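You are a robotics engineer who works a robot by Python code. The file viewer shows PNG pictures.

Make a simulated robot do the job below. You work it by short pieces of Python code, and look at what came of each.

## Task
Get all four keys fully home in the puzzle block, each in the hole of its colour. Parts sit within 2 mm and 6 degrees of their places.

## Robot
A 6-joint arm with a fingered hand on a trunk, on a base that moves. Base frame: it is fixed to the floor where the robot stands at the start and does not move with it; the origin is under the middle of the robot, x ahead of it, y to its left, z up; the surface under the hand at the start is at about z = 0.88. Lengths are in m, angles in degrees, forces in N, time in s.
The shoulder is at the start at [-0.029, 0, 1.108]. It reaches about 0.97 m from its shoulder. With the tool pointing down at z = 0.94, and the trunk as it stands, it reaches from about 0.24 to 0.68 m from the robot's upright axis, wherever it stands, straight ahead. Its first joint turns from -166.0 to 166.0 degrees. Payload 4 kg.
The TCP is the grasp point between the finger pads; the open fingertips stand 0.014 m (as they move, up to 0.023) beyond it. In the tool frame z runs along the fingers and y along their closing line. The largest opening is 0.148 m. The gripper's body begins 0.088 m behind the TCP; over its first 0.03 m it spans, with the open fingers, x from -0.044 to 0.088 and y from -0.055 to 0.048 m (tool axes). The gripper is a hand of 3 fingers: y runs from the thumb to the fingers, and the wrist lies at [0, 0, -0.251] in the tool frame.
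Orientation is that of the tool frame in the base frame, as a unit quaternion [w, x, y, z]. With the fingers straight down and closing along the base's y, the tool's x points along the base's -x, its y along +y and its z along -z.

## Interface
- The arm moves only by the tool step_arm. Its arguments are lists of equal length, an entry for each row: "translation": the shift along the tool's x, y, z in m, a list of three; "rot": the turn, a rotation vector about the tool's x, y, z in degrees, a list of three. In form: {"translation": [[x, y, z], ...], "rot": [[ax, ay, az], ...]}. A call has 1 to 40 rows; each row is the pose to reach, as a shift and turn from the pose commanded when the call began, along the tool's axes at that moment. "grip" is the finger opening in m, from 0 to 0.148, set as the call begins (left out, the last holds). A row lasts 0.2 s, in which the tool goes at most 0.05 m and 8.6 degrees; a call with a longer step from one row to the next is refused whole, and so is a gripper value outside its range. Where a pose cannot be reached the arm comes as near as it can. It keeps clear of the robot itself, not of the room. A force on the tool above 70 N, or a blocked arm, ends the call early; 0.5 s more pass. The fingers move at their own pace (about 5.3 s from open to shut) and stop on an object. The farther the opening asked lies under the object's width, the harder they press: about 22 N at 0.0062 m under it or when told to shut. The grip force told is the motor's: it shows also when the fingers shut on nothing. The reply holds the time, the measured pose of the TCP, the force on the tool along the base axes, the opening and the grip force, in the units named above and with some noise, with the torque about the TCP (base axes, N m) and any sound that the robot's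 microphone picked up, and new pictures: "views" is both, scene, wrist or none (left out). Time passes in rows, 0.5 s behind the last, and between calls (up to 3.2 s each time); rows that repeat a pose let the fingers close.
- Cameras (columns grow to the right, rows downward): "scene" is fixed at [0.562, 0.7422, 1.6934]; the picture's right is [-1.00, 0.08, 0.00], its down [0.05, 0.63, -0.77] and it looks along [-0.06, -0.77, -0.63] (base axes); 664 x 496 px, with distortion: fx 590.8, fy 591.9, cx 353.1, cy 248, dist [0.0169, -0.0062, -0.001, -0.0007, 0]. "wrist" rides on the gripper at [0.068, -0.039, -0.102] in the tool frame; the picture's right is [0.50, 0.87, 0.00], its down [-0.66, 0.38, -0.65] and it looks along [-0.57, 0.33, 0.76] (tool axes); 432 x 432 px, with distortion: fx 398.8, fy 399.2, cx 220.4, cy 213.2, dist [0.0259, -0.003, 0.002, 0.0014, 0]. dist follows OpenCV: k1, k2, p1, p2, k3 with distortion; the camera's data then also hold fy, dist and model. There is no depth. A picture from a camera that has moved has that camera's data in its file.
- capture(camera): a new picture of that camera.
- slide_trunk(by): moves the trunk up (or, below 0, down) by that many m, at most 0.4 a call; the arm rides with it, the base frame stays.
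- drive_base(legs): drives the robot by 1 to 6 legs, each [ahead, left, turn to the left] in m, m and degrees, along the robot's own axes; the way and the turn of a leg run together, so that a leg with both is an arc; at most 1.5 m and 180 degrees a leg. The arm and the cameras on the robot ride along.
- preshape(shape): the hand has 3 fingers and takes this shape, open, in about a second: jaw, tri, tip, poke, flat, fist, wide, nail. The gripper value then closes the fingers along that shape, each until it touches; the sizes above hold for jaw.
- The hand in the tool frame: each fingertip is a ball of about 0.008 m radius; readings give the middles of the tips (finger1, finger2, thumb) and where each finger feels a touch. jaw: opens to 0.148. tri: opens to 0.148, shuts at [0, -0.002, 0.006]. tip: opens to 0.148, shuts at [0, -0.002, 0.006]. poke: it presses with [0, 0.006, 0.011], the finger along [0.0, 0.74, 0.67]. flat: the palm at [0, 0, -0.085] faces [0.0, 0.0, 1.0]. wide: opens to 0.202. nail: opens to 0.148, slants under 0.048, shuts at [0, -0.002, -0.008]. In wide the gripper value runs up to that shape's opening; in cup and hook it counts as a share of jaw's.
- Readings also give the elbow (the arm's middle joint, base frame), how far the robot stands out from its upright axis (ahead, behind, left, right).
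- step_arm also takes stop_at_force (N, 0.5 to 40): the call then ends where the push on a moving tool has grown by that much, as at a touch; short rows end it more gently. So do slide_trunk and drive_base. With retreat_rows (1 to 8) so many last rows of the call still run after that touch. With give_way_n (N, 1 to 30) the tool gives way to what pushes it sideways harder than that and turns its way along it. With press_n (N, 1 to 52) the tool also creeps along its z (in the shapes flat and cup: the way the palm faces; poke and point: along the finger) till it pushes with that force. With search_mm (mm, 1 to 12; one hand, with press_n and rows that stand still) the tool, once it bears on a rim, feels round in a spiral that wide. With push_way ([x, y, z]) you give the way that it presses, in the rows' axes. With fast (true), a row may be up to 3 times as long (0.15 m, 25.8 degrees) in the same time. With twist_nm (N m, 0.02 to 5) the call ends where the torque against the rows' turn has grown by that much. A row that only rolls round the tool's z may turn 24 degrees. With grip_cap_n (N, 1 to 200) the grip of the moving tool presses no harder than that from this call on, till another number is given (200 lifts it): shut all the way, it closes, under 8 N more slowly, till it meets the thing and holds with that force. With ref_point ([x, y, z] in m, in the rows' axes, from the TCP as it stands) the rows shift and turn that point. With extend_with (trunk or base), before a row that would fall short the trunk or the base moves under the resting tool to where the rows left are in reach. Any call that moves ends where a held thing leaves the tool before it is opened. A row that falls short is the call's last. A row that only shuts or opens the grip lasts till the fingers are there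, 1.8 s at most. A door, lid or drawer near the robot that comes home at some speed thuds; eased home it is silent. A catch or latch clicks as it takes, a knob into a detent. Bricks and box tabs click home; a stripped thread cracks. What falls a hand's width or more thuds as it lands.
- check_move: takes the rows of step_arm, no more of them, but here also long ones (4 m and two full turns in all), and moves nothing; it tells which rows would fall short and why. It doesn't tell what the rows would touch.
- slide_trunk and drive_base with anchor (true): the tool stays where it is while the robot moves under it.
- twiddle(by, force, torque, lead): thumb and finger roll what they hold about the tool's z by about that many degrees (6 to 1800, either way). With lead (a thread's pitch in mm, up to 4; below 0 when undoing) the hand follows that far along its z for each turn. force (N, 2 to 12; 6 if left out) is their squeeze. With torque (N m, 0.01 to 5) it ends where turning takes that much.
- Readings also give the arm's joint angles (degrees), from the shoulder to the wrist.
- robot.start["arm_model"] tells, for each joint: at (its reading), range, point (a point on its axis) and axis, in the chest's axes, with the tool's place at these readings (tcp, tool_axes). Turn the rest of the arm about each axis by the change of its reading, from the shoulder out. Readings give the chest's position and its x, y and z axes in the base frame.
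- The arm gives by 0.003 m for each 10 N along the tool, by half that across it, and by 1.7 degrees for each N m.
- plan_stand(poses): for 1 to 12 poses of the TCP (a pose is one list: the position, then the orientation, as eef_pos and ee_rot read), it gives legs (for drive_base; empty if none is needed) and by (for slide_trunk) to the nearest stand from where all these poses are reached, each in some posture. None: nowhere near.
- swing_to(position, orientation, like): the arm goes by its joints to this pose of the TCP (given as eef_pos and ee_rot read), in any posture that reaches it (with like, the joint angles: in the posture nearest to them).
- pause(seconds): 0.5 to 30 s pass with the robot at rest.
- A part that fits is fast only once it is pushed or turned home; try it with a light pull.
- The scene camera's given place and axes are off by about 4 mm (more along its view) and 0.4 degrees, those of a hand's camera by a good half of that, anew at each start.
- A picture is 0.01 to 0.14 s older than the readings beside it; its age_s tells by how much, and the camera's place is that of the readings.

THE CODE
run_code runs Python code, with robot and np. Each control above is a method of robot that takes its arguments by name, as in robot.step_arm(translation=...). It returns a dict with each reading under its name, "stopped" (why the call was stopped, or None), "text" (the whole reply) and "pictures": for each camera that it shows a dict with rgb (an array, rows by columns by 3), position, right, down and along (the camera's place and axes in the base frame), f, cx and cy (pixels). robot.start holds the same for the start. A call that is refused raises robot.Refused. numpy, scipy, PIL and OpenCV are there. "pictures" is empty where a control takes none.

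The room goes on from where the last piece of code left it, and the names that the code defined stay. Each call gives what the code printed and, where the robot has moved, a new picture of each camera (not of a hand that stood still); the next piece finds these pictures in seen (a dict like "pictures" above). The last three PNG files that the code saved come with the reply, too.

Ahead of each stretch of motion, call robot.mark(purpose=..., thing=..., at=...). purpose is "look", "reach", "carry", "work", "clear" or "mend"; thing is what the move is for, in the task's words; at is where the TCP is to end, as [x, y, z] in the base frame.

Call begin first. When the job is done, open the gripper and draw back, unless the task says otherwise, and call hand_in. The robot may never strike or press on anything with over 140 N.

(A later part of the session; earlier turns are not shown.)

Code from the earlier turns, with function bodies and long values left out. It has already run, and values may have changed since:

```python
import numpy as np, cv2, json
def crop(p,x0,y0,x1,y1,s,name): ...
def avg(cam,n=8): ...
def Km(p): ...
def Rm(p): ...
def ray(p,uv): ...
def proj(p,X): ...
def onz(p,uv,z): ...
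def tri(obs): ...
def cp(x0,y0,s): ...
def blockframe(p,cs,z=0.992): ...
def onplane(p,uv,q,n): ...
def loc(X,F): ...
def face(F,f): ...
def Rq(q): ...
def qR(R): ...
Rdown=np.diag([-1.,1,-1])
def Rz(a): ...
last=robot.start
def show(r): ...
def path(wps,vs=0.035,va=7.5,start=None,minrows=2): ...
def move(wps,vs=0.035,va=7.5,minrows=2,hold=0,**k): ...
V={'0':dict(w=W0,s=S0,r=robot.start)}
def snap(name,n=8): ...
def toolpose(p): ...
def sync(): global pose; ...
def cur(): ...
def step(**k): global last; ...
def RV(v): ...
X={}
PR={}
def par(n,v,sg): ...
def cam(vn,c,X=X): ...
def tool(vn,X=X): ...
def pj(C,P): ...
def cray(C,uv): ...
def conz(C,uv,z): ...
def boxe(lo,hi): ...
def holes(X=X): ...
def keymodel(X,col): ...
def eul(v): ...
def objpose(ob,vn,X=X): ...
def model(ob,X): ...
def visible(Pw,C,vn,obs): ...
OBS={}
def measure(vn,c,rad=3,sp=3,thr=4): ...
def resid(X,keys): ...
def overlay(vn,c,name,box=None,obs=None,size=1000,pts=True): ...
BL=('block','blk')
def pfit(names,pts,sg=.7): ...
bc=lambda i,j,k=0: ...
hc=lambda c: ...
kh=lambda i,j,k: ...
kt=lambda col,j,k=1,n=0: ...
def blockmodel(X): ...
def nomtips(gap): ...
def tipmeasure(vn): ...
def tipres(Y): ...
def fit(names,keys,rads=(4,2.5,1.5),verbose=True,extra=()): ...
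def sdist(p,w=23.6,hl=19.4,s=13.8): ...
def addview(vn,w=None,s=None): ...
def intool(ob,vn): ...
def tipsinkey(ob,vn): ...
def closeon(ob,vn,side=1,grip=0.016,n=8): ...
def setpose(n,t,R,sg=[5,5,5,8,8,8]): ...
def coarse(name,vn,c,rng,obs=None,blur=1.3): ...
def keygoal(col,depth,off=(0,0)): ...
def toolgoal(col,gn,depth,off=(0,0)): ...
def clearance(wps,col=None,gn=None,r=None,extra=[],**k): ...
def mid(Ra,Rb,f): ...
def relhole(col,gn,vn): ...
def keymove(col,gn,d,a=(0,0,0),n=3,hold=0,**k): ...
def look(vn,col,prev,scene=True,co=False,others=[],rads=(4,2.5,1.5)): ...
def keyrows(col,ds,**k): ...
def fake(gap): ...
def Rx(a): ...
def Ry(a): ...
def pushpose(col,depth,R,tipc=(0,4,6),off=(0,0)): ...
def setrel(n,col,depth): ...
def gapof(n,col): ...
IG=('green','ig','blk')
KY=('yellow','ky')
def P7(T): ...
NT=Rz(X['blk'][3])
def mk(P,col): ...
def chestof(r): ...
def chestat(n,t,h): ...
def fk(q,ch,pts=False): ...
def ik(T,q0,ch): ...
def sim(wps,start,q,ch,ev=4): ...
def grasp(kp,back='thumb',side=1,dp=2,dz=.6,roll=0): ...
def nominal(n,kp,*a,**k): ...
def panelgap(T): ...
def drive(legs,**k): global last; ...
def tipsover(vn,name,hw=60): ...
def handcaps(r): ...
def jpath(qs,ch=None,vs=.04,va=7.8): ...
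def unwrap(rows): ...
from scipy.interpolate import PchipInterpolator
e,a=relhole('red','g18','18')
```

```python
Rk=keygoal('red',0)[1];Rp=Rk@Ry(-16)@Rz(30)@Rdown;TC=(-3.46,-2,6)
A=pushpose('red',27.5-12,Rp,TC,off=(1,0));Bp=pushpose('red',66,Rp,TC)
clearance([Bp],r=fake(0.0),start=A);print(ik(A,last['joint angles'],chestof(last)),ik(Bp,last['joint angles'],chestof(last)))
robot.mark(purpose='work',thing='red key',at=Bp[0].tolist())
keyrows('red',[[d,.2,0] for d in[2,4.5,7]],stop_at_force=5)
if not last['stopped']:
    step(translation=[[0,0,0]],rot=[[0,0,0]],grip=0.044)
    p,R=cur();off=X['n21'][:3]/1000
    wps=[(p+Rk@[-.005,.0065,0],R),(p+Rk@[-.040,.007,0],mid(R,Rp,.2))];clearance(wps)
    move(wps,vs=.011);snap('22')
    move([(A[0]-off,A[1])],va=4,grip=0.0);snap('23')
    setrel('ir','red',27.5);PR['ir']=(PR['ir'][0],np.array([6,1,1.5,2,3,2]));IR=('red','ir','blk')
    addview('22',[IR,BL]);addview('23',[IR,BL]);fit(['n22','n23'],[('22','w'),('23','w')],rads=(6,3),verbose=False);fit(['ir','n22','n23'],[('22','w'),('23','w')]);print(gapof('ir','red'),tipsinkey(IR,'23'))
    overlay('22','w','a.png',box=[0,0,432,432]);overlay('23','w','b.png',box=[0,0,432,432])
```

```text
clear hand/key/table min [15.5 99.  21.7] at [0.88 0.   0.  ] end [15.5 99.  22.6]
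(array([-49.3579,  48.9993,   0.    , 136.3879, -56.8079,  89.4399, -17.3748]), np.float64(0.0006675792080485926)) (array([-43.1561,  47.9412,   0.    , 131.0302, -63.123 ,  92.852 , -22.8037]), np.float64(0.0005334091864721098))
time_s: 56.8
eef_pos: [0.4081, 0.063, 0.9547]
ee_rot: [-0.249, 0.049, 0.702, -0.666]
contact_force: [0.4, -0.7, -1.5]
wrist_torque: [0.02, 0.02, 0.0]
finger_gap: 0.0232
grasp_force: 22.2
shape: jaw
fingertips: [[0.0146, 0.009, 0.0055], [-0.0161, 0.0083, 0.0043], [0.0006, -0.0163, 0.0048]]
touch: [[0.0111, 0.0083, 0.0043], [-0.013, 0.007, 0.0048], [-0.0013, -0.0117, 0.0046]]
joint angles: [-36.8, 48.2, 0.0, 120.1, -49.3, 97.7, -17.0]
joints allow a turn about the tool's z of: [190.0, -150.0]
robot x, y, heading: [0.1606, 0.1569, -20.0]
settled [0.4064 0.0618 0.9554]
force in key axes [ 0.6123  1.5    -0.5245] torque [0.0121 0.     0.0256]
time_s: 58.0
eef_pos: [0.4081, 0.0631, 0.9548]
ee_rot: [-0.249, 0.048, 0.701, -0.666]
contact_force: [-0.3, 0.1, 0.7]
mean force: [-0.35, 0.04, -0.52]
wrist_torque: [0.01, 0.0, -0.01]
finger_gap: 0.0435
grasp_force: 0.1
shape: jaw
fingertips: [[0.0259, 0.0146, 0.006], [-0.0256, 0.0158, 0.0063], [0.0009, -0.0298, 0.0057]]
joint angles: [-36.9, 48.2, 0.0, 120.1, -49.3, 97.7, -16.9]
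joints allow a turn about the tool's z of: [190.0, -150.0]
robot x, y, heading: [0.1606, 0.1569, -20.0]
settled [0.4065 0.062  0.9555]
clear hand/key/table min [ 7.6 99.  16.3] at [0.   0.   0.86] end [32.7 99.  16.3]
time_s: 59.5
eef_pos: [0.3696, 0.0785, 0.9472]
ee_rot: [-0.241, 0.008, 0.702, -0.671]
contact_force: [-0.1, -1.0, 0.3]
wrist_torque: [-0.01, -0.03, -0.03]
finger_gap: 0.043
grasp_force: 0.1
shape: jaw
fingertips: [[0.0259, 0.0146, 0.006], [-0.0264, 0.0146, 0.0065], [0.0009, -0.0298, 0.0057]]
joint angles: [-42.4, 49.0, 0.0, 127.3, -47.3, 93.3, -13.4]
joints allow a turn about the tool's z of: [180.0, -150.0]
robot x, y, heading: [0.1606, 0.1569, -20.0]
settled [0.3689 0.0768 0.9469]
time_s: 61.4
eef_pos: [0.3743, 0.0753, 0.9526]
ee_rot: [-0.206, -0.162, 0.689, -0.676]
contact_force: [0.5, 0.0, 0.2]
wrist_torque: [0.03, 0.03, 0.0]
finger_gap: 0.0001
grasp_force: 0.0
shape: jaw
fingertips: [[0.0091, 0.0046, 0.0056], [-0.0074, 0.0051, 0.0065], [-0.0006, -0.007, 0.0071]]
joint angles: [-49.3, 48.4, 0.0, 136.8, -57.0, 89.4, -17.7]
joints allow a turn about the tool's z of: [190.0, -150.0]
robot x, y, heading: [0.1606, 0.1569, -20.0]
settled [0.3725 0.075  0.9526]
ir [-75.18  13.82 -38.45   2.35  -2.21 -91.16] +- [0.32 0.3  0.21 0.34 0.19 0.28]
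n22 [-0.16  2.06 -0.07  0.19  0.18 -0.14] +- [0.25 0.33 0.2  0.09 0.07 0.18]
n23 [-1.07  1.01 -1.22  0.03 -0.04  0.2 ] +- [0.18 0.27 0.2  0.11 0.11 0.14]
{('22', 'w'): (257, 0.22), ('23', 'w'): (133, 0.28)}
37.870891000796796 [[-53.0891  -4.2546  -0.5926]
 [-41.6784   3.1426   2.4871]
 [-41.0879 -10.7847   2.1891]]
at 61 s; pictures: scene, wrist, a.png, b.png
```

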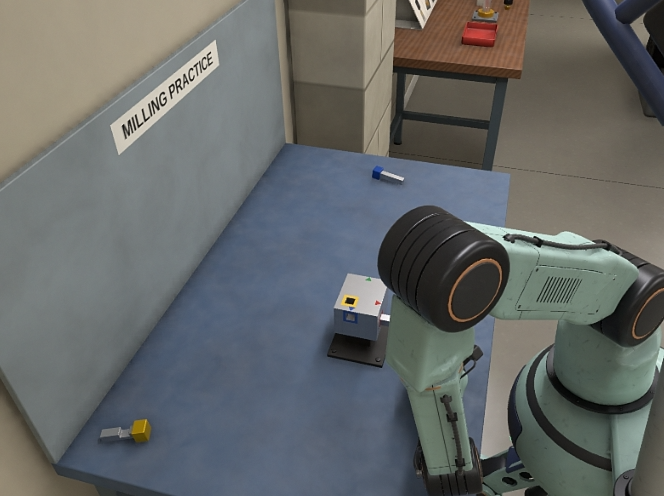

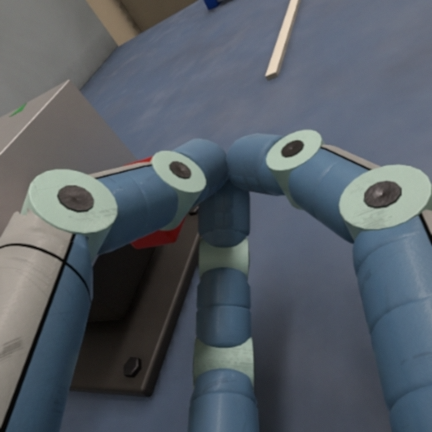

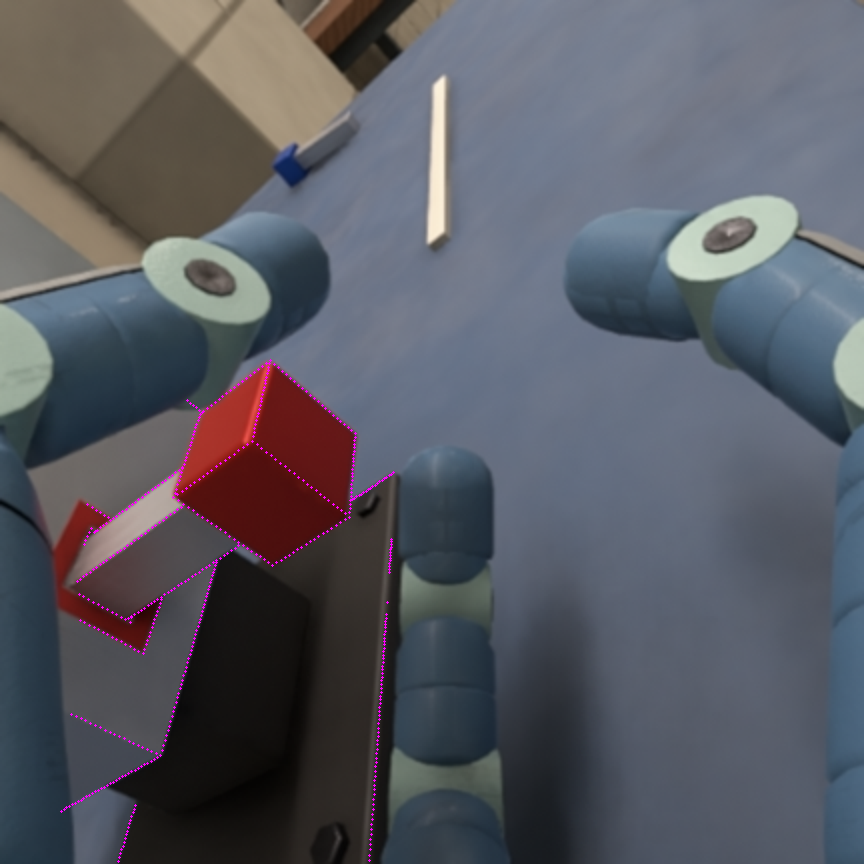

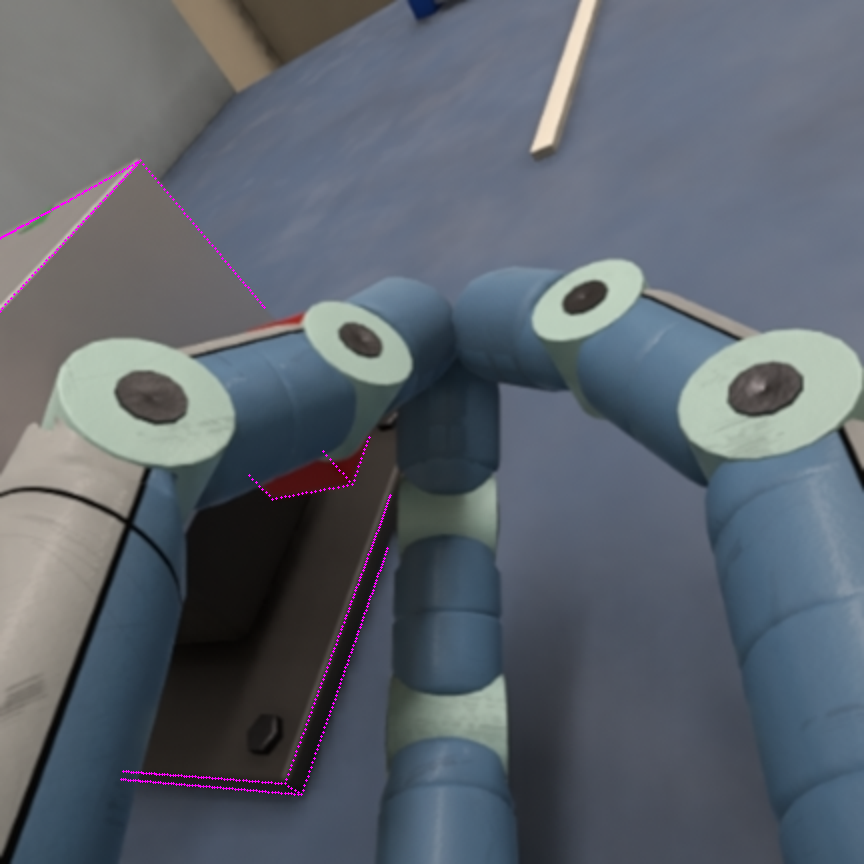

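```python
xs=[5,10,14,18,23,28,33,38,43,47,50,52,54,55.5,57,57]
keyrows('red',[[x,np.interp(x,[0,12,15,32],[0,3,3,1]),np.interp(x,[0,12,15,32],[0,-1.7,-1.7,-.2])] for x in xs],stop_at_force=10)
snap('24');setrel('ir','red',X['Lred'][0]);addview('24',[IR,BL]);fit(['n24'],[('24','w')],rads=(6,3),verbose=False);fit(['ir','n24'],[('24','w')]);print(gapof('ir','red'),tipsinkey(IR,'24'))
overlay('24','w','a.png',box=[0,0,432,432])
```

```text
time_s: 64.8
eef_pos: [0.4216, 0.0568, 0.9518]
ee_rot: [-0.205, -0.161, 0.689, -0.676]
contact_force: [-3.6, 1.3, 0.7]
wrist_torque: [-0.03, -0.06, 0.0]
finger_gap: 0.0001
grasp_force: 22.1
shape: jaw
fingertips: [[0.006, 0.0051, 0.0049], [-0.0034, 0.0052, 0.0054], [0.0003, -0.0033, 0.0047]]
joint angles: [-42.8, 47.6, 0.0, 131.1, -63.6, 92.9, -23.2]
elbow: [0.4456, 0.2721, 1.2988]
joints allow a turn about the tool's z of: [190.0, -140.0]
trunk travel left (down, up): [-0.26, 0.057]
robot x, y, heading: [0.1607, 0.1569, -20.0]
stands out: [0.301, 0.288, 0.357, 0.26]
chest position: [0.1075, 0.1764, 1.1132]
chest axes: [[0.929, -0.3398, -0.1464], [0.3435, 0.9391, 0.0], [0.1375, -0.0503, 0.9892]]
stopped in row 15: the force on the tool changed by as much as was asked; the commanded pose now lies on the row's line, as far along as the tool got
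settled [0.4215 0.0567 0.9527]
force in key axes [-3.8275 -0.7     0.0121] torque [-0.008  -0.     -0.0666]
ir [-37.91  16.09 -38.18  -0.39  -0.84 -89.6 ] +- [0.33 0.32 0.22 0.38 0.43 0.45]
n24 [-0.16  1.51 -2.02  0.15  0.36 -0.35] +- [0.08 0.11 0.09 0.06 0.07 0.1 ]
{('24', 'w'): (181, 0.29)}
0.5961175706445374 [[-37.5314  -1.8272  -5.1214]
 [-26.0974   5.4442  -1.8358]
 [-25.7577  -8.4944  -1.7545]]
at 65 s; pictures: scene, wrist, a.png
```

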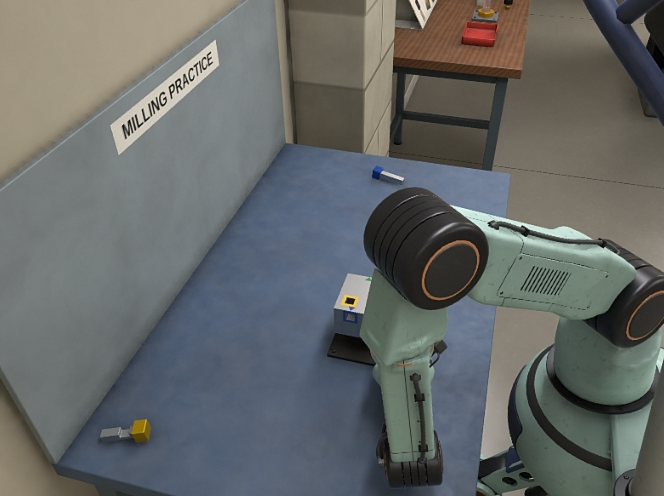

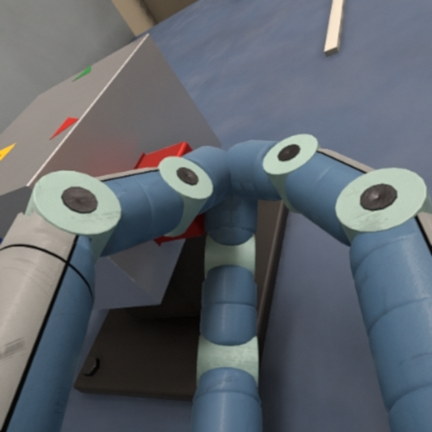

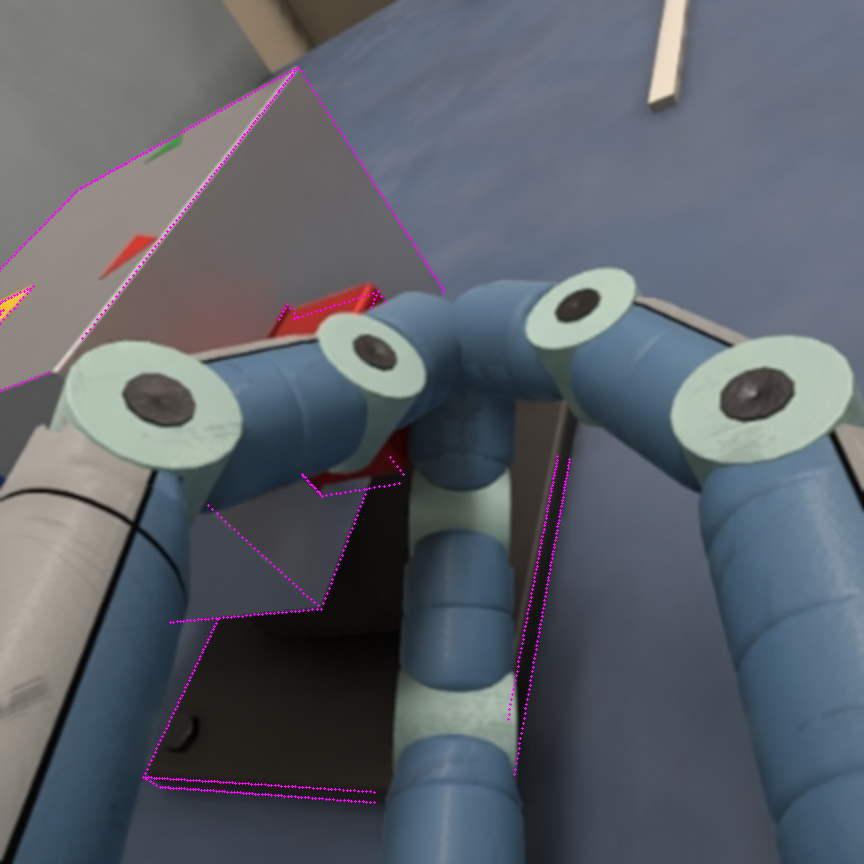

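```python
p,R=cur();ch=chestof(last)
wps=[(p+Rk@[-.022,-.002,0],R),(p+Rk@[-.04,-.04,.02],NT@Rx(6)@NT.T@R)];clearance(wps,r=fake(.02));print(robot.check_move(**path(wps))['text'],ik(wps[-1],last['joint angles'],ch))
wps=[(p+Rk@[-.022,-.002,0],R),(p+Rk@[-.04,-.035,.02],NT@Rx(8)@Rz(-10)@NT.T@R)];clearance(wps,r=fake(.02));t=robot.check_move(**path(wps))['text'];print(t,ik(wps[-1],last['joint angles'],ch))
if t.startswith('every'):
    robot.mark(purpose='clear',thing='red key',at=wps[-1][0].tolist())
    move(wps,vs=.014,va=4,grip=0.05);snap('25');setrel('ir','red',X['Lred'][0]);addview('25',[IR,BL,IG]);coarse('n25','25','w',[3,3,3,0,0,0]);fit(['ir','n25'],[('25','w')]);print(gapof('ir','red'))
    overlay('25','w','a.png',box=[0,0,432,432])
```

```text
clear hand/key/table min [13.3 99.  23.9] at [0. 0. 0.] end [51.7 99.  68.2]
every row is in reach
fingertips at the last pose, as now bent (base frame): [[0.383, 0.086, 0.989], [0.391, 0.085, 0.983], [0.392, 0.085, 0.993]] (array([-50.8901,  36.4409,   0.    , 137.4133, -56.06  ,  90.0053, -25.5009]), np.float64(0.0005211608175953186))
clear hand/key/table min [13.1 99.  23.9] at [0. 0. 0.] end [49.  99.  64.4]
every row is in reach
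fingertips at the last pose, as now bent (base frame): [[0.382, 0.087, 0.984], [0.39, 0.085, 0.978], [0.391, 0.084, 0.988]] (array([-46.4959,  36.1601,   0.    , 131.7869, -50.5078,  90.6193, -30.2174]), np.float64(0.0005394945156084532))
time_s: 66.6
eef_pos: [0.391, 0.0888, 0.9865]
ee_rot: [-0.241, -0.106, 0.748, -0.61]
contact_force: [0.0, 0.6, 0.0]
wrist_torque: [0.02, 0.03, 0.01]
finger_gap: 0.0489
grasp_force: 0.1
shape: jaw
fingertips: [[0.0279, 0.016, 0.006], [-0.0289, 0.017, 0.0067], [0.0007, -0.0338, 0.0063]]
joint angles: [-46.6, 36.4, 0.0, 131.8, -50.6, 90.4, -30.3]
joints allow a turn about the tool's z of: [200.0, -140.0]
robot x, y, heading: [0.1606, 0.1569, -20.0]
settled [0.3902 0.0893 0.9858]
coarse n25 [ 0.3  1.  -0.5]
ir [-37.65  14.74 -37.1   -0.16  -0.2  -90.27] +- [0.26 0.24 0.25 0.37 0.31 0.31]
n25 [ 0.52  0.95 -0.5   0.31  0.09 -0.16] +- [0.16 0.2  0.15 0.06 0.06 0.07]
{('25', 'w'): (281, 0.2)}
0.33846840573108494
at 67 s; pictures: scene, wrist, a.png
```

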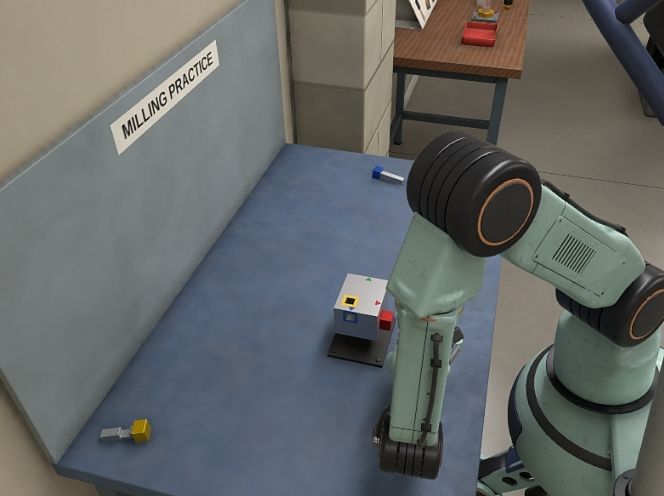

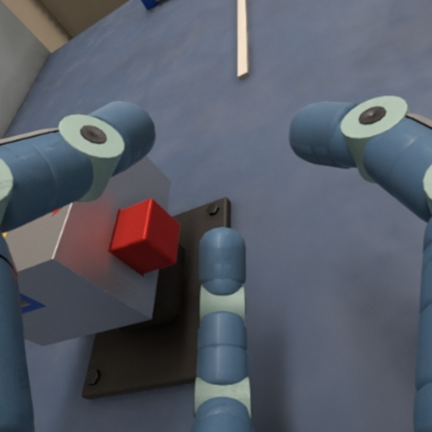

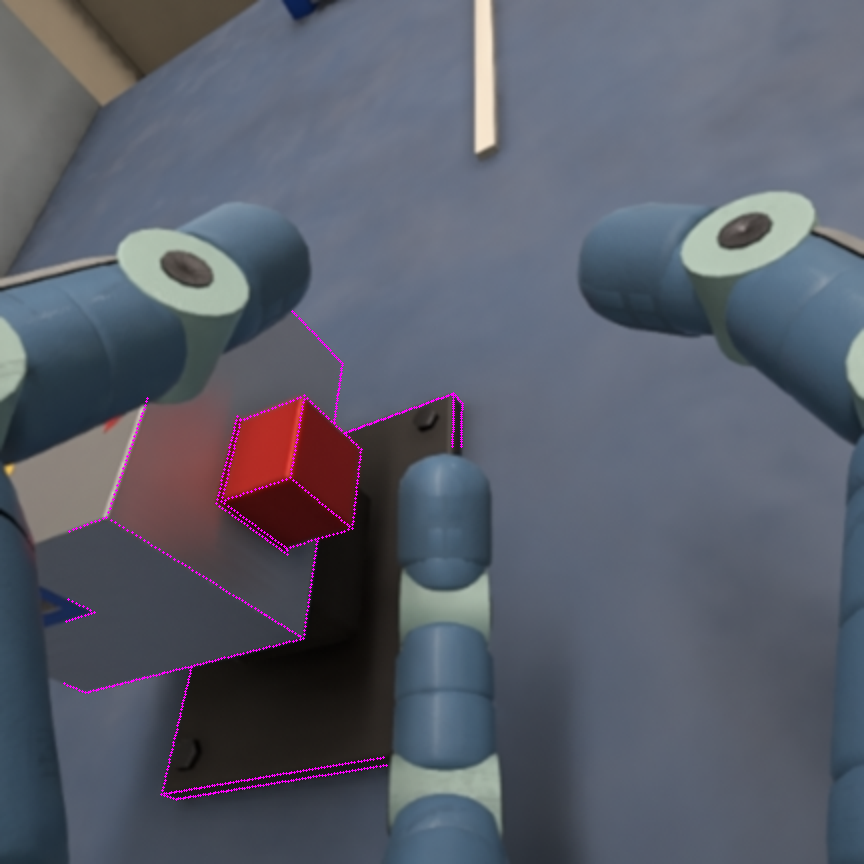

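```python
ch=chestof(last);Gy=nominal('ny','ky','thumb',1,dp=7,dz=1.8);Py=(Gy[0]+NT@[-.022,0,.06],Gy[1])
qg,e=ik(Gy,[-21,56,0,47,-3,67,-12],ch);qP,e2=ik(Py,qg,ch);print(qg,e,qP,e2)
qb=np.array([-42,24,0,112,-27,68,-10.]);print(fk(qb,ch)[0]@NT)
rows,F=jpath([qb,qP]);c=clearance(F);print(np.array([T[0]@NT for T in F])[::2]);rows=unwrap(rows);t=robot.check_move(**rows)['text'];print(t)
if t.startswith('every') and c[0]>25 and c[2]>35:
    robot.mark(purpose='reach',thing='yellow key',at=Gy[0].tolist())
    step(**rows);snap('26');addview('26',[KY]);par('Lyellow',[50.3,6.6,21.6],1);par('ky',X['ky'],[6,6,1,5,.4,.2])
    coarse('ky','26','w',[6,6,0,4,0,0]);fit(['ky','Lyellow'],[('26','w')],rads=(2.5,1.5,1.5));overlay('26','w','a.png',box=[0,0,432,432])
```

```text
[-22.4027  58.2891   0.      42.9582  -3.4675  69.6914 -11.6182] 0.0006269387800555641 [-23.4068  49.597    0.      50.5176  -3.6092  70.8833 -10.6464] 0.0007824596220683519
[0.3998 0.3693 0.9521]
rows 19 joint margin [117.  68.  15. 114.  26. 143.]
clear hand/key/table min [44.2 99.  42.4] at [0.   0.   0.37] end [258.8  99.   63.7]
[[0.3358 0.2174 0.9841]
 [0.3326 0.2323 0.9733]
 [0.3378 0.2602 0.9594]
 [0.3538 0.2988 0.9488]
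 [0.3825 0.3463 0.9472]
 [0.4318 0.3992 0.9591]
 [0.5008 0.4382 0.9639]
 [0.5769 0.4608 0.9646]
 [0.6561 0.4663 0.9618]
 [0.7032 0.4602 0.9581]]
every row is in reach
fingertips at the last pose, as now bent (base frame): [[0.827, 0.228, 0.955], [0.842, 0.173, 0.956], [0.787, 0.188, 0.954]]
time_s: 70.9
eef_pos: [0.8165, 0.1939, 0.9619]
ee_rot: [0.011, 0.61, 0.793, 0.01]
contact_force: [-0.2, -0.4, 0.6]
wrist_torque: [-0.02, 0.04, 0.03]
finger_gap: 0.0488
grasp_force: 0.0
shape: jaw
fingertips: [[0.0279, 0.016, 0.006], [-0.0289, 0.017, 0.0067], [0.0007, -0.0338, 0.0063]]
joint angles: [-23.1, 48.8, 0.0, 51.3, -3.4, 70.5, -10.9]
joints allow a turn about the tool's z of: [180.0, -160.0]
robot x, y, heading: [0.1606, 0.1569, -20.0]
settled [0.8154 0.1949 0.9623]
coarse ky [ 0.8  0.7 -0.5]
ky [845.9  191.03 890.81  -0.38   5.63  -0.16] +- [0.22 0.16 0.48 0.15 0.26 0.17]
Lyellow [49.92  6.74 21.23] +- [0.37 0.17 0.2 ]
{('26', 'w'): (158, 0.15)}
at 71 s; pictures: scene, wrist, a.png
```

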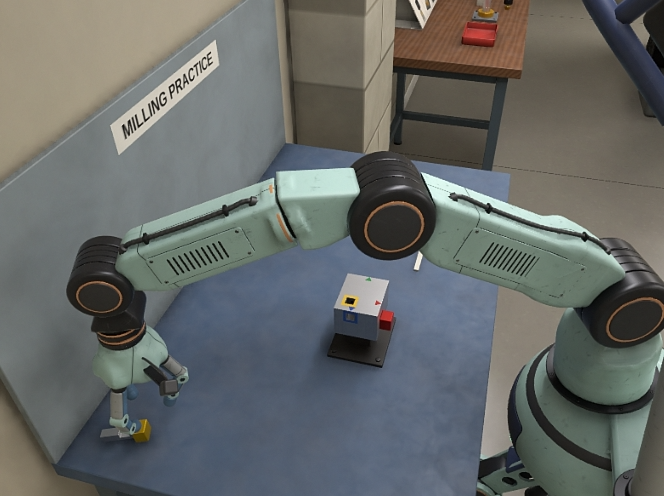

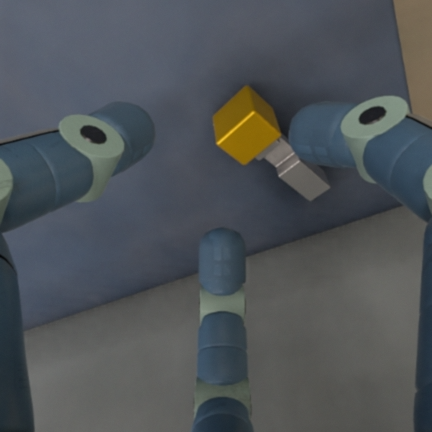

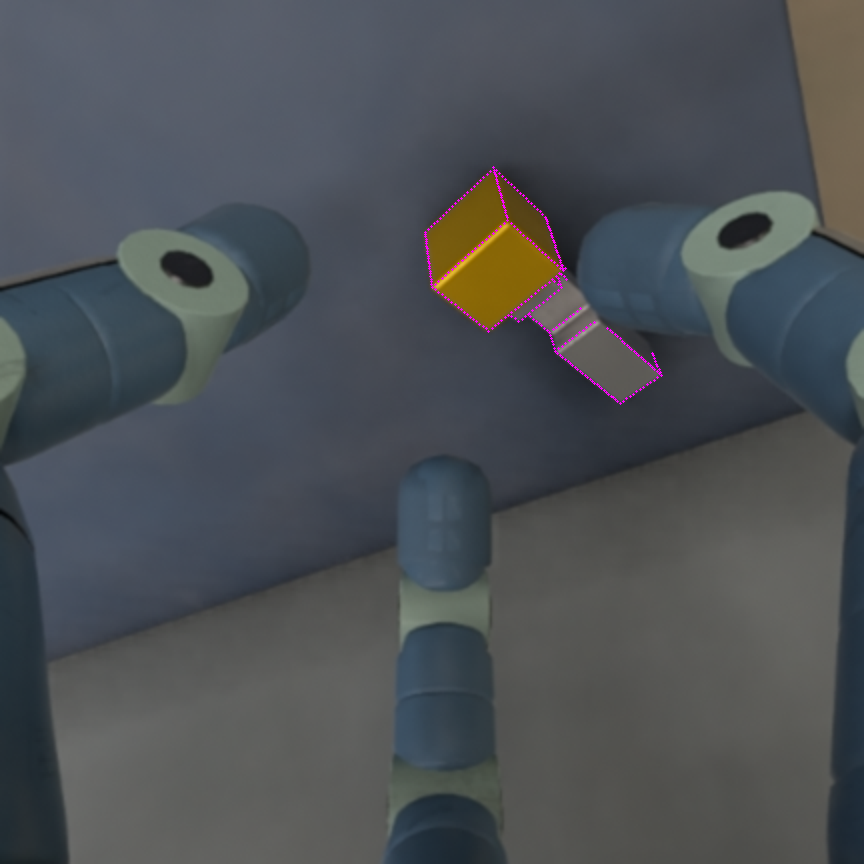

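```python
Gy=nominal('ny','ky','thumb',1,dp=7,dz=1.5);Gy=(Gy[0]+[0,0,.002],Gy[1])
move([(Gy[0]+NT@[-.003,0,.028],Gy[1]),Gy],vs=.012,va=4,grip=0.044,hold=1);v=snap('27')
addview('27',[KY]);coarse('n27','27','w',[3,3,2,0,0,0]);fit(['ky','Lyellow','n26','n27'],[('26','w'),('27','w')],rads=(2.5,1.5));print(tipsinkey(KY,'27'),tipsinkey(KY,'27').mean(0))
overlay('27','w','a.png',box=[0,0,432,432])
```

```text
time_s: 72.7
eef_pos: [0.842, 0.1926, 0.9004]
ee_rot: [0.011, 0.61, 0.793, 0.011]
contact_force: [-0.1, -0.9, 0.4]
wrist_torque: [0.01, 0.03, 0.0]
finger_gap: 0.044
grasp_force: 0.1
shape: jaw
fingertips: [[0.0259, 0.0153, 0.0059], [-0.0258, 0.0148, 0.0063], [0.0003, -0.0296, 0.0051]]
joint angles: [-22.6, 58.6, 0.0, 42.1, -3.4, 69.9, -11.5]
joints allow a turn about the tool's z of: [180.0, -160.0]
robot x, y, heading: [0.1606, 0.1569, -20.0]
settled [0.8413 0.1933 0.8983]
coarse n27 [-1.7 -0.7  1.6]
ky [846.6  191.35 889.95  -0.23   5.61  -0.19] +- [1.7  1.7  0.61 0.27 0.21 0.16]
Lyellow [49.73  6.66 21.31] +- [0.27 0.11 0.13]
n26 [ 0.79  0.11 -0.96  0.1   0.03  0.11] +- [1.7  1.7  0.64 0.18 0.17 0.26]
n27 [-0.97 -0.34  0.59  0.06  0.01 -0.1 ] +- [1.7  1.7  0.6  0.17 0.16 0.26]
{('26', 'w'): (158, 0.16), ('27', 'w'): (259, 0.17)}
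[[  1.3977  30.5223   3.492 ]
 [ 14.7363 -19.6788   4.8729]
 [-35.0463  -6.1881  -1.4256]] [-6.3041  1.5518  2.3131]
at 73 s; pictures: scene, wrist, a.png
```

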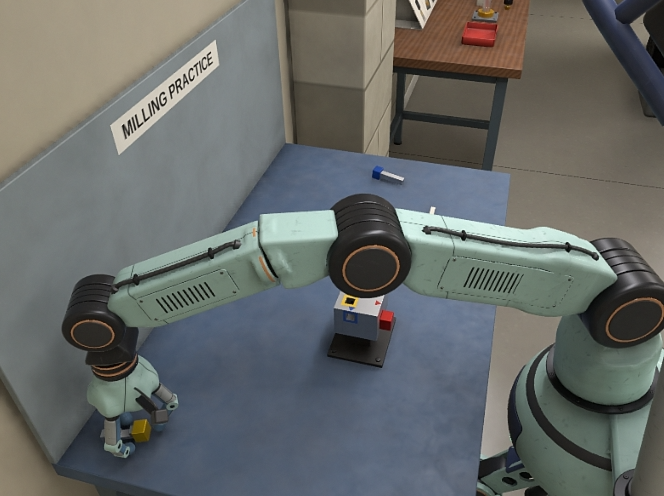

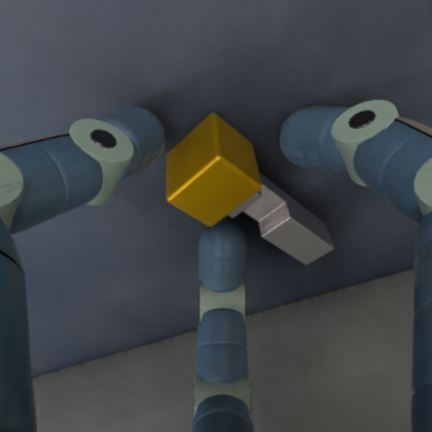

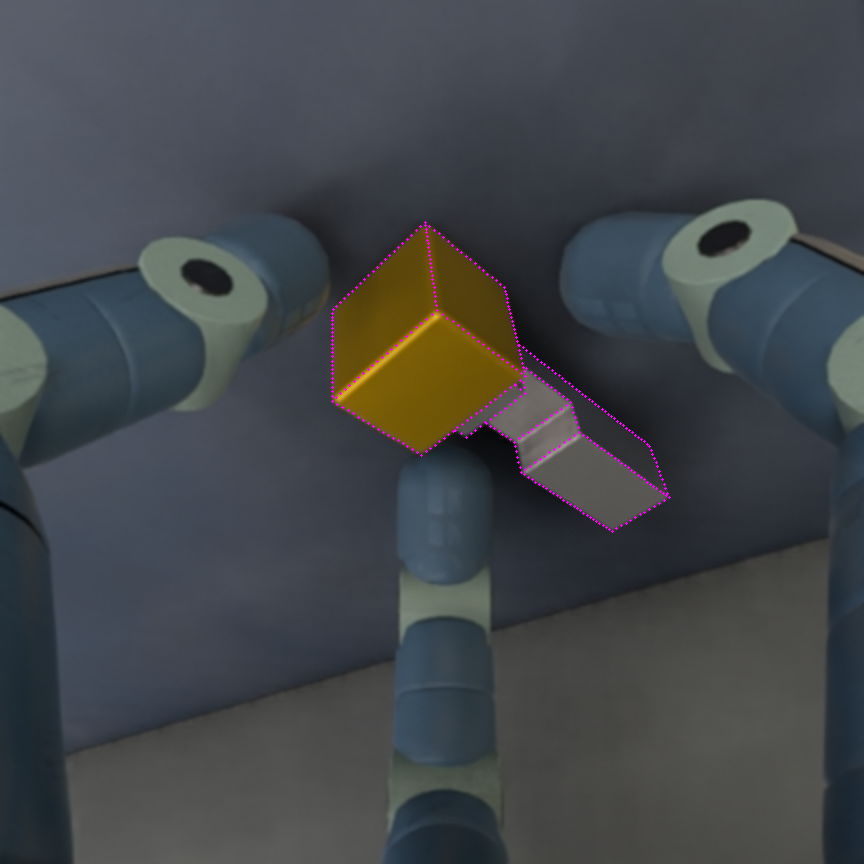

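```python
t,R=intool(KY,'27');d=(R@[-1.2,-2.2,-1.0])/1000
step(translation=[d.tolist()]*3,rot=[[0,0,0]]*3,grip=0.016);snap('28')
setpose('g28',*intool(KY,'27'));addview('28',[('yellow','g28','tool')]);coarse('g28','28','w',[4,4,3,3,3,2]);fit(['g28'],[('28','w')],rads=(2.5,1.5));print(tipsinkey(OBS['28','w'][0],'28'))
overlay('28','w','a.png',box=[0,0,432,432])
for d in(14,18,22,26): print(d,end=' ');clearance([toolgoal('yellow','g28',d)],r=fake(.040),start=toolgoal('yellow','g28',0))
ch=chestof(last)
for DT,DN in[(-.2,0),(-.24,0),(-.2,-.05),(-.15,-.08)]:
    c2=(ch[0]+NT@[DN,DT,0],ch[1]);Gb=nominal('nb','kb','f1',-1)
    print(DT,DN,ik(toolgoal('yellow','g28',-14),[-50,25,0,138,-125,85,-23],c2)[0].round(0),ik(toolgoal('yellow','g28',22),[-50,25,0,138,-125,85,-23],c2)[0].round(0),ik(Gb,[33,50,0,62,7,58,51],c2))
```

```text
time_s: 73.8
eef_pos: [0.8396, 0.1895, 0.8989]
ee_rot: [0.011, 0.61, 0.793, 0.01]
contact_force: [-0.6, -0.1, -0.2]
mean force: [0.01, -0.06, -0.11]
wrist_torque: [-0.02, 0.02, 0.0]
finger_gap: 0.0233
grasp_force: 22.4
shape: jaw
fingertips: [[0.0151, 0.0099, 0.0052], [-0.0154, 0.0099, 0.0049], [-0.0001, -0.0173, 0.0048]]
touch: [[0.0098, 0.0067, 0.0051], [-0.0131, 0.0075, 0.0052], [-0.001, -0.012, 0.0048]]
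joint angles: [-22.3, 58.3, 0.0, 42.8, -3.4, 69.4, -11.7]
joints allow a turn about the tool's z of: [180.0, -160.0]
robot x, y, heading: [0.1606, 0.1569, -20.0]
settled [0.84   0.1887 0.8968]
coarse g28 [-0.3  3.2 -2.7  1.   2.1  0.1]
g28 [ -3.45   8.62   6.18 105.73  -5.09 179.43] +- [0.13 0.09 0.2  0.1  0.14 0.24]
{('28', 'w'): (211, 0.18)}
[[ -4.3901  20.0271  -0.015 ]
 [  4.8005 -12.7392   0.4785]
 [-28.0541  -4.3219  -2.3618]]
14 clear hand/key/table min [  7.   99.  110.6] at [0.75 0.   0.75] end [  7.   99.  110.6]
18 clear hand/key/table min [  3.9  99.  106.6] at [0.75 0.   0.75] end [  3.9  99.  106.6]
22 clear hand/key/table min [  0.8  99.  102.6] at [0.8 0.  0.8] end [  0.8  99.  102.6]
26 clear hand/key/table min [-2.4 99.  98.6] at [0.8 0.  0.8] end [-2.4 99.  98.6]
-0.2 0 [ -56.   21.    0.  153. -124.   90.  -20.] [ -55.   30.    0.  152. -125.   95.  -14.] (array([38.4773, 38.1736,  0.    , 86.7459,  9.2246, 46.1016, 41.6736]), np.float64(0.0017978945954422096))
-0.24 0 [ -60.   23.    0.  148. -119.   89.  -24.] [ -60.   31.    0.  147. -120.   92.  -18.] (array([35.1857, 34.9092,  0.    , 92.7666,  8.9522, 42.961 , 44.7887]), np.float64(0.002036098358767826))
-0.2 -0.05 [ -47.   21.    0.  148. -133.   86.  -23.] [ -46.   29.    0.  147. -134.   91.  -19.] (array([35.5383, 43.4273,  0.    , 75.5636,  7.8543, 51.5961, 46.1176]), np.float64(0.0010736189619873235))
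-0.15 -0.08 [ -35.   20.    0.  150. -145.   85.  -22.] [ -34.   28.    0.  149. -146.   90.  -18.] (array([37.5412, 52.7852,  0.    , 56.8251,  7.4054, 61.135 , 45.4382]), np.float64(0.0005898636717081758))
at 74 s; pictures: scene, wrist, a.png
```

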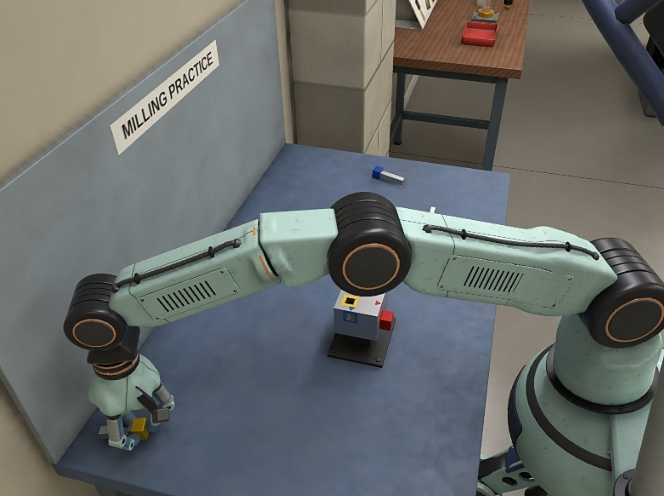

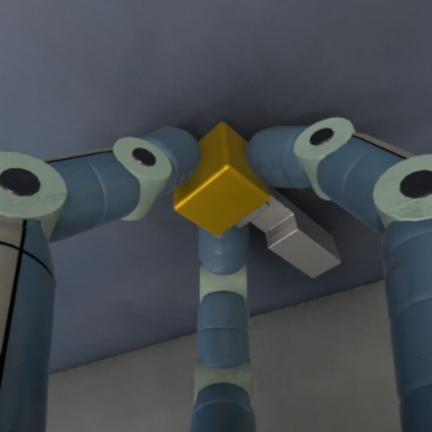

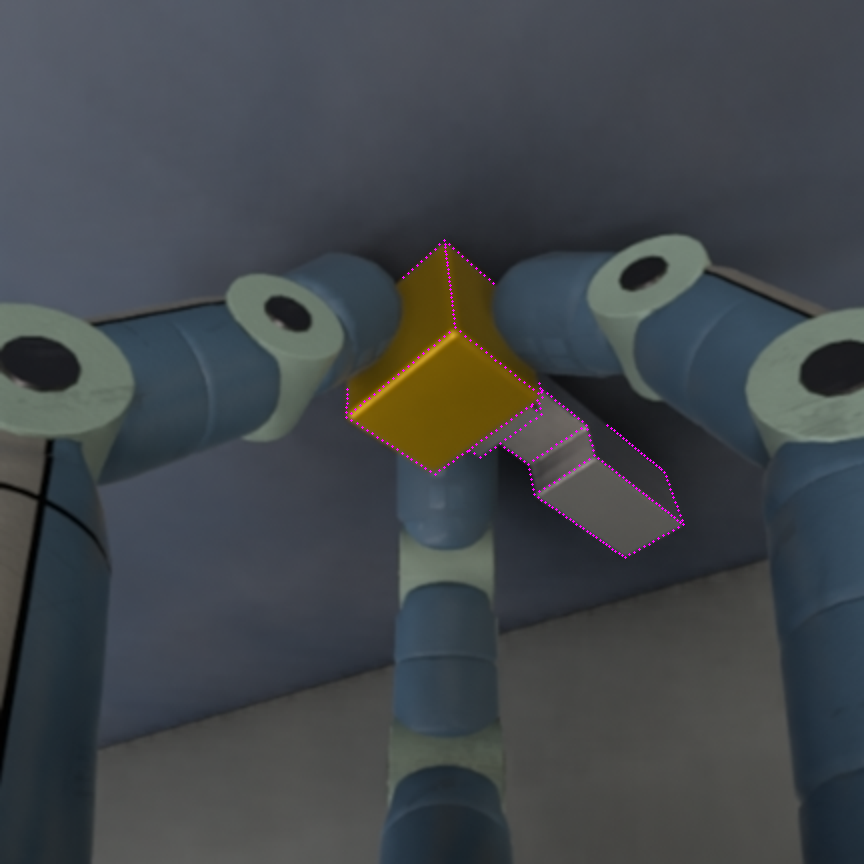

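```python
DT,DN=-.23,-.10;c2=(ch[0]+NT@[DN,DT,0],ch[1]);p,R=cur()
Y1=toolgoal('yellow','g28',-14);qe,e=ik(Y1,[-50,25,0,138,-125,85,-23],c2);qa,e=ik((Y1[0]+[0,0,.05],Y1[1]),qe,c2);print(qe,qa,ik(Gb,[33,50,0,62,7,58,51],c2))
q1,_=ik((p+NT@[-.025,-.005,.06],R),last['joint angles'],ch)
qm=np.array([-30,21,0,90,-45,62,-16.]);print(fk(qm,ch)[0]@NT)
rows,F=jpath([q1,qm],vs=.033);clearance(F,'yellow','g28');print(np.array([T[0]@NT for T in F])[::2]);print(robot.check_move(**unwrap(rows))['text'])
Q=PchipInterpolator([0,12,14],[qm,qa,qe])(np.linspace(0,14,15))
for q in Q: print(q.round(0),fk(q,c2)[0]@NT,fk(q,c2,True)[5]@NT)
clearance([fk(q,c2) for q in Q][1:],'yellow','g28',start=fk(qm,c2))
```

```text
[ -44.4967   24.0169    0.      138.1361 -134.6784   80.6854  -28.3044] [ -45.406    15.3477    0.      138.1472 -132.4267   74.9608  -34.9622] (array([30.6856, 47.0669,  0.    , 67.3681,  6.4434, 55.579 , 52.1671]), np.float64(0.000455028652469795))
[0.6385 0.3423 1.0847]
rows 11 joint margin [134.  61.  42. 119.  46. 156.]
clear hand/key/table min [191.8 199.5   4.3] at [0.79 0.97 0.  ] end [195.6 199.5 182.7]
[[0.7243 0.4595 0.9093]
 [0.6993 0.4548 0.961 ]
 [0.6653 0.4274 1.0071]
 [0.6469 0.3865 1.0412]
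 [0.6401 0.3555 1.069 ]
 [0.6385 0.3423 1.0847]]
every row is in reach
fingertips at the last pose, as now bent (base frame): [[0.714, 0.12, 1.073], [0.736, 0.105, 1.089], [0.706, 0.095, 1.088]]
[-30.  21.   0.  90. -45.  62. -16.] [0.5385 0.1123 1.0847] [0.4434 0.2217 1.2892]
[-33.  20.   0.  97. -57.  62. -20.] [0.5282 0.1012 1.0838] [0.4116 0.2317 1.2632]
[-35.  19.   0. 104. -68.  62. -24.] [0.5209 0.0976 1.0857] [0.3802 0.2371 1.2393]
[-37.  18.   0. 110. -79.  63. -27.] [0.5147 0.1008 1.0884] [0.35   0.2386 1.2177]
[-39.  17.   0. 116. -89.  64. -29.] [0.5085 0.1092 1.0906] [0.3218 0.2368 1.1987]
[-41.  16.   0. 121. -97.  65. -31.] [0.5014 0.1212 1.092 ] [0.296  0.2328 1.1824]
[ -42.   16.    0.  125. -105.   66.  -33.] [0.4933 0.135  1.0925] [0.2731 0.2273 1.1687]
[ -43.   16.    0.  129. -112.   67.  -34.] [0.4845 0.1493 1.0927] [0.2533 0.221  1.1575]
[ -44.   16.    0.  132. -118.   68.  -34.] [0.4757 0.1628 1.0932] [0.2369 0.2148 1.1486]
[ -45.   15.    0.  135. -123.   70.  -35.] [0.4677 0.175  1.0947] [0.224  0.2092 1.1419]
[ -45.   15.    0.  137. -127.   72.  -35.] [0.4614 0.1852 1.0978] [0.2147 0.2048 1.1372]
[ -45.   15.    0.  138. -130.   73.  -35.] [0.4576 0.1931 1.1031] [0.2091 0.202  1.1343]
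[ -45.   15.    0.  138. -132.   75.  -35.] [0.4568 0.1985 1.1111] [0.2072 0.201  1.1334]
[ -45.   18.    0.  138. -134.   77.  -33.] [0.4575 0.2013 1.0963] [0.2076 0.2018 1.1156]
[ -44.   24.    0.  138. -135.   81.  -28.] [0.4568 0.1985 1.0611] [0.2072 0.201  1.0834]
clear hand/key/table min [ 33.8  14.  123.6] at [0.99 0.99 0.99] end [ 33.8  14.  123.6]
at 74 s; pictures: scene, wrist
```

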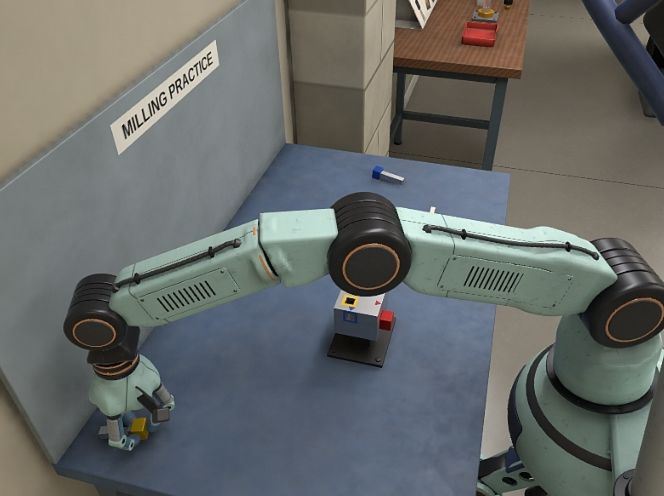

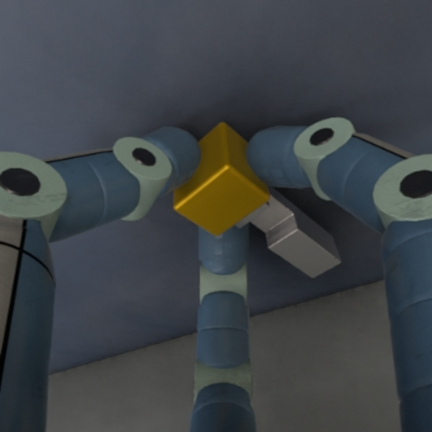

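```python
robot.mark(purpose='carry',thing='yellow key',at=Y1[0].tolist())
qm=np.array([-37,21,0,90,-40,60,-16.]);print(fk(qm,ch)[0]@NT)
rows,F=jpath([q1,qm],vs=.033);c=clearance(F,'yellow','g28');c1=clearance([fk(qm,c2)],'yellow','g28',start=fk(qm,ch))
assert c1[:2].min()>40
step(**unwrap(rows));assert not last['stopped']
drive([[DN,DT,0]]);assert not last['stopped']
ch=chestof(last);Y1=toolgoal('yellow','g28',-14);qe,e=ik(Y1,qe,ch);qa,e=ik((Y1[0]+[0,0,.03],Y1[1]),qe,ch);qa[4]+=4
rows,F=jpath([qa,qe],vs=.02,va=7);c=clearance(F,'yellow','g28');rows=unwrap(rows);t=robot.check_move(**rows)['text'];print(t)
if t.startswith('every') and c[0]>15 and c[1]>10:
    for a in rows: rows[a]+=[rows[a][-1]]
    step(**rows);snap('29');par('g29',X['g28'],[3,3,3,4,4,4]);o=[('yellow','g29','tool'),BL,IR,IG];addview('29',o,o)
    coarse('n29','29','w',[5,5,3,0,0,0],obs=o[1:]);fit(['g29','n29'],[('29','w'),('29','s')]);relhole('yellow','g29','29');overlay('29','w','a.png',box=[0,0,432,432]);overlay('29','s','c.png')
```

```text
[0.6086 0.4258 1.0772]
rows 11 joint margin [127.  61.  42. 124.  46. 156.]
clear hand/key/table min [218.1 237.7   4.3] at [0.74 0.92 0.  ] end [223.7 237.8 176.5]
clear hand/key/table min [ 68.9  72.9 176.5] at [0.97 0.97 0.  ] end [ 68.9  72.9 176.5]
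time_s: 76.5
eef_pos: [0.7173, 0.1969, 1.0798]
ee_rot: [0.2, 0.316, 0.912, -0.166]
contact_force: [0.0, 0.5, 0.2]
wrist_torque: [-0.02, 0.02, -0.01]
finger_gap: 0.0233
grasp_force: 21.8
shape: jaw
fingertips: [[0.0151, 0.0099, 0.0052], [-0.0154, 0.0086, 0.0054], [-0.0001, -0.0173, 0.0048]]
touch: [[0.0089, 0.0068, 0.0043], [-0.0139, 0.0063, 0.0049], [-0.0005, -0.0121, 0.0055]]
joint angles: [-37.3, 21.2, 0.0, 89.1, -39.8, 61.1, -16.1]
joints allow a turn about the tool's z of: [180.0, -150.0]
robot x, y, heading: [0.1606, 0.1569, -20.0]
settled [0.7168 0.1971 1.0792]
time_s: 79.5
eef_pos: [0.5435, 0.0048, 1.0805]
ee_rot: [0.199, 0.319, 0.911, -0.166]
contact_force: [0.5, -0.3, 0.3]
wrist_torque: [0.02, 0.02, -0.02]
finger_gap: 0.0233
grasp_force: 22.1
shape: jaw
fingertips: [[0.0151, 0.0099, 0.0052], [-0.0154, 0.0086, 0.0054], [-0.0001, -0.0173, 0.0048]]
touch: [[0.0096, 0.0073, 0.0053], [-0.0131, 0.0052, 0.0048], [-0.0013, -0.0114, 0.0047]]
joint angles: [-37.3, 21.2, 0.0, 89.2, -39.8, 61.1, -16.1]
elbow: [0.1672, 0.0132, 1.4208]
trunk travel left (down, up): [-0.26, 0.057]
robot x, y, heading: [-0.0109, -0.0336, -20.9]
stands out: [0.55, 0.288, 0.37, 0.26]
chest position: [-0.0679, -0.0121, 1.1141]
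chest axes: [[0.9261, -0.3475, -0.1468], [0.3513, 0.9362, 0.0002], [0.1373, -0.0518, 0.9892]]
settled [0.5411 0.0031 1.0788] base nt [ 0.001  -0.0353  0.    ]
rows 22 joint margin [118.  93.  10.  30.  35. 139.]
clear hand/key/table min [26.1  0.  98.2] at [0.34 0.36 0.57] end [ 34.1  14.  123.6]
every row is in reach
fingertips at the last pose, as now bent (base frame): [[0.496, 0.017, 1.058], [0.505, 0.046, 1.049], [0.505, 0.037, 1.078]]
at 79 s; pictures: scene, wrist
```

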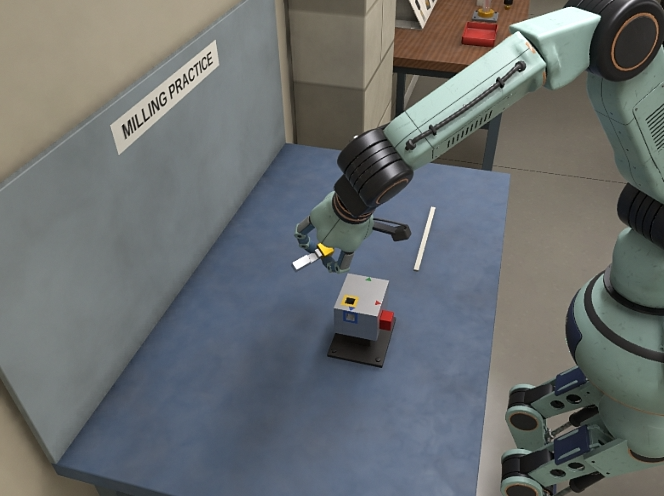

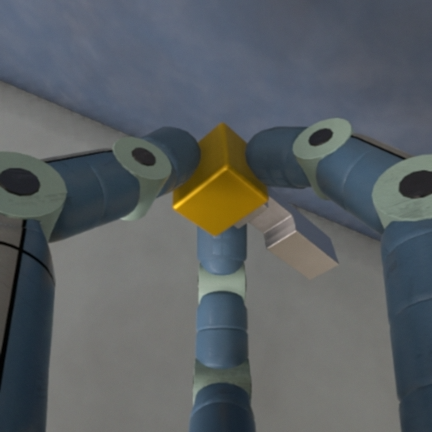

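```python
p,R=cur();wps=[(Y1[0]+[.004,-.003,.025],mid(R,Y1[1],.92)),Y1]
sim(wps,cur(),last['joint angles'],ch);c=clearance(wps,'yellow','g28');t=robot.check_move(**path(wps))['text'];print(t)
if t.startswith('every') and c[0]>15 and c[1]>10:
    move(wps,vs=.012,va=6.5,hold=1);snap('29');par('g29',X['g28'],[3,3,3,4,4,4]);o=[('yellow','g29','tool'),BL,IR,IG];addview('29',o,o)
    fit(['g29','n29'],[('29','w'),('29','s')],rads=(7,4,2.5,1.5));relhole('yellow','g29','29');overlay('29','w','a.png',box=[0,0,432,432]);overlay('29','s','c.png')
```

```text
rows 18 err 0.0 margin [114.  93.  10.  30.  35. 143.] maxstep 6.0 end [ -46.   25.  137. -134.   80.  -29.] wrist nt [0.2072 0.201  1.0834]
clear hand/key/table min [ 34.1  14.  123.6] at [0.98 0.98 0.98] end [ 34.1  14.  123.6]
every row is in reach
fingertips at the last pose, as now bent (base frame): [[0.496, 0.017, 1.058], [0.505, 0.046, 1.049], [0.505, 0.037, 1.078]]
time_s: 84.3
eef_pos: [0.4988, 0.0346, 1.0629]
ee_rot: [-0.307, 0.5, -0.543, 0.601]
contact_force: [0.5, -0.6, -0.3]
wrist_torque: [0.01, 0.01, -0.03]
finger_gap: 0.0245
grasp_force: 22.3
shape: jaw
fingertips: [[0.0153, 0.0082, 0.005], [-0.0154, 0.0086, 0.0054], [-0.0001, -0.0173, 0.0048]]
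touch: [[0.0093, 0.0065, 0.0045], [-0.0121, 0.0064, 0.0041], [-0.0013, -0.0132, 0.0048]]
joint angles: [-45.6, 24.2, 0.0, 136.9, -133.9, 80.0, -29.2]
joints allow a turn about the tool's z of: [200.0, -140.0]
robot x, y, heading: [-0.0111, -0.0337, -20.9]
settled [0.4983 0.0341 1.0629]
g29 [ -3.83   8.19   6.11 106.34  -4.59 178.87] +- [0.12 0.09 0.18 0.1  0.15 0.24]
n29 [-1.87 -1.98 -1.22  0.27  0.16 -0.07] +- [0.19 0.22 0.18 0.16 0.16 0.18]
{('29', 'w'): (316, 0.23), ('29', 's'): (201, 0.11)}
tip depth,y,z [-14.84  -0.22   0.85] roll,pitch,yaw [-0.37 -0.77 -0.97]
at 84 s; pictures: scene, wrist, a.png, c.png
```

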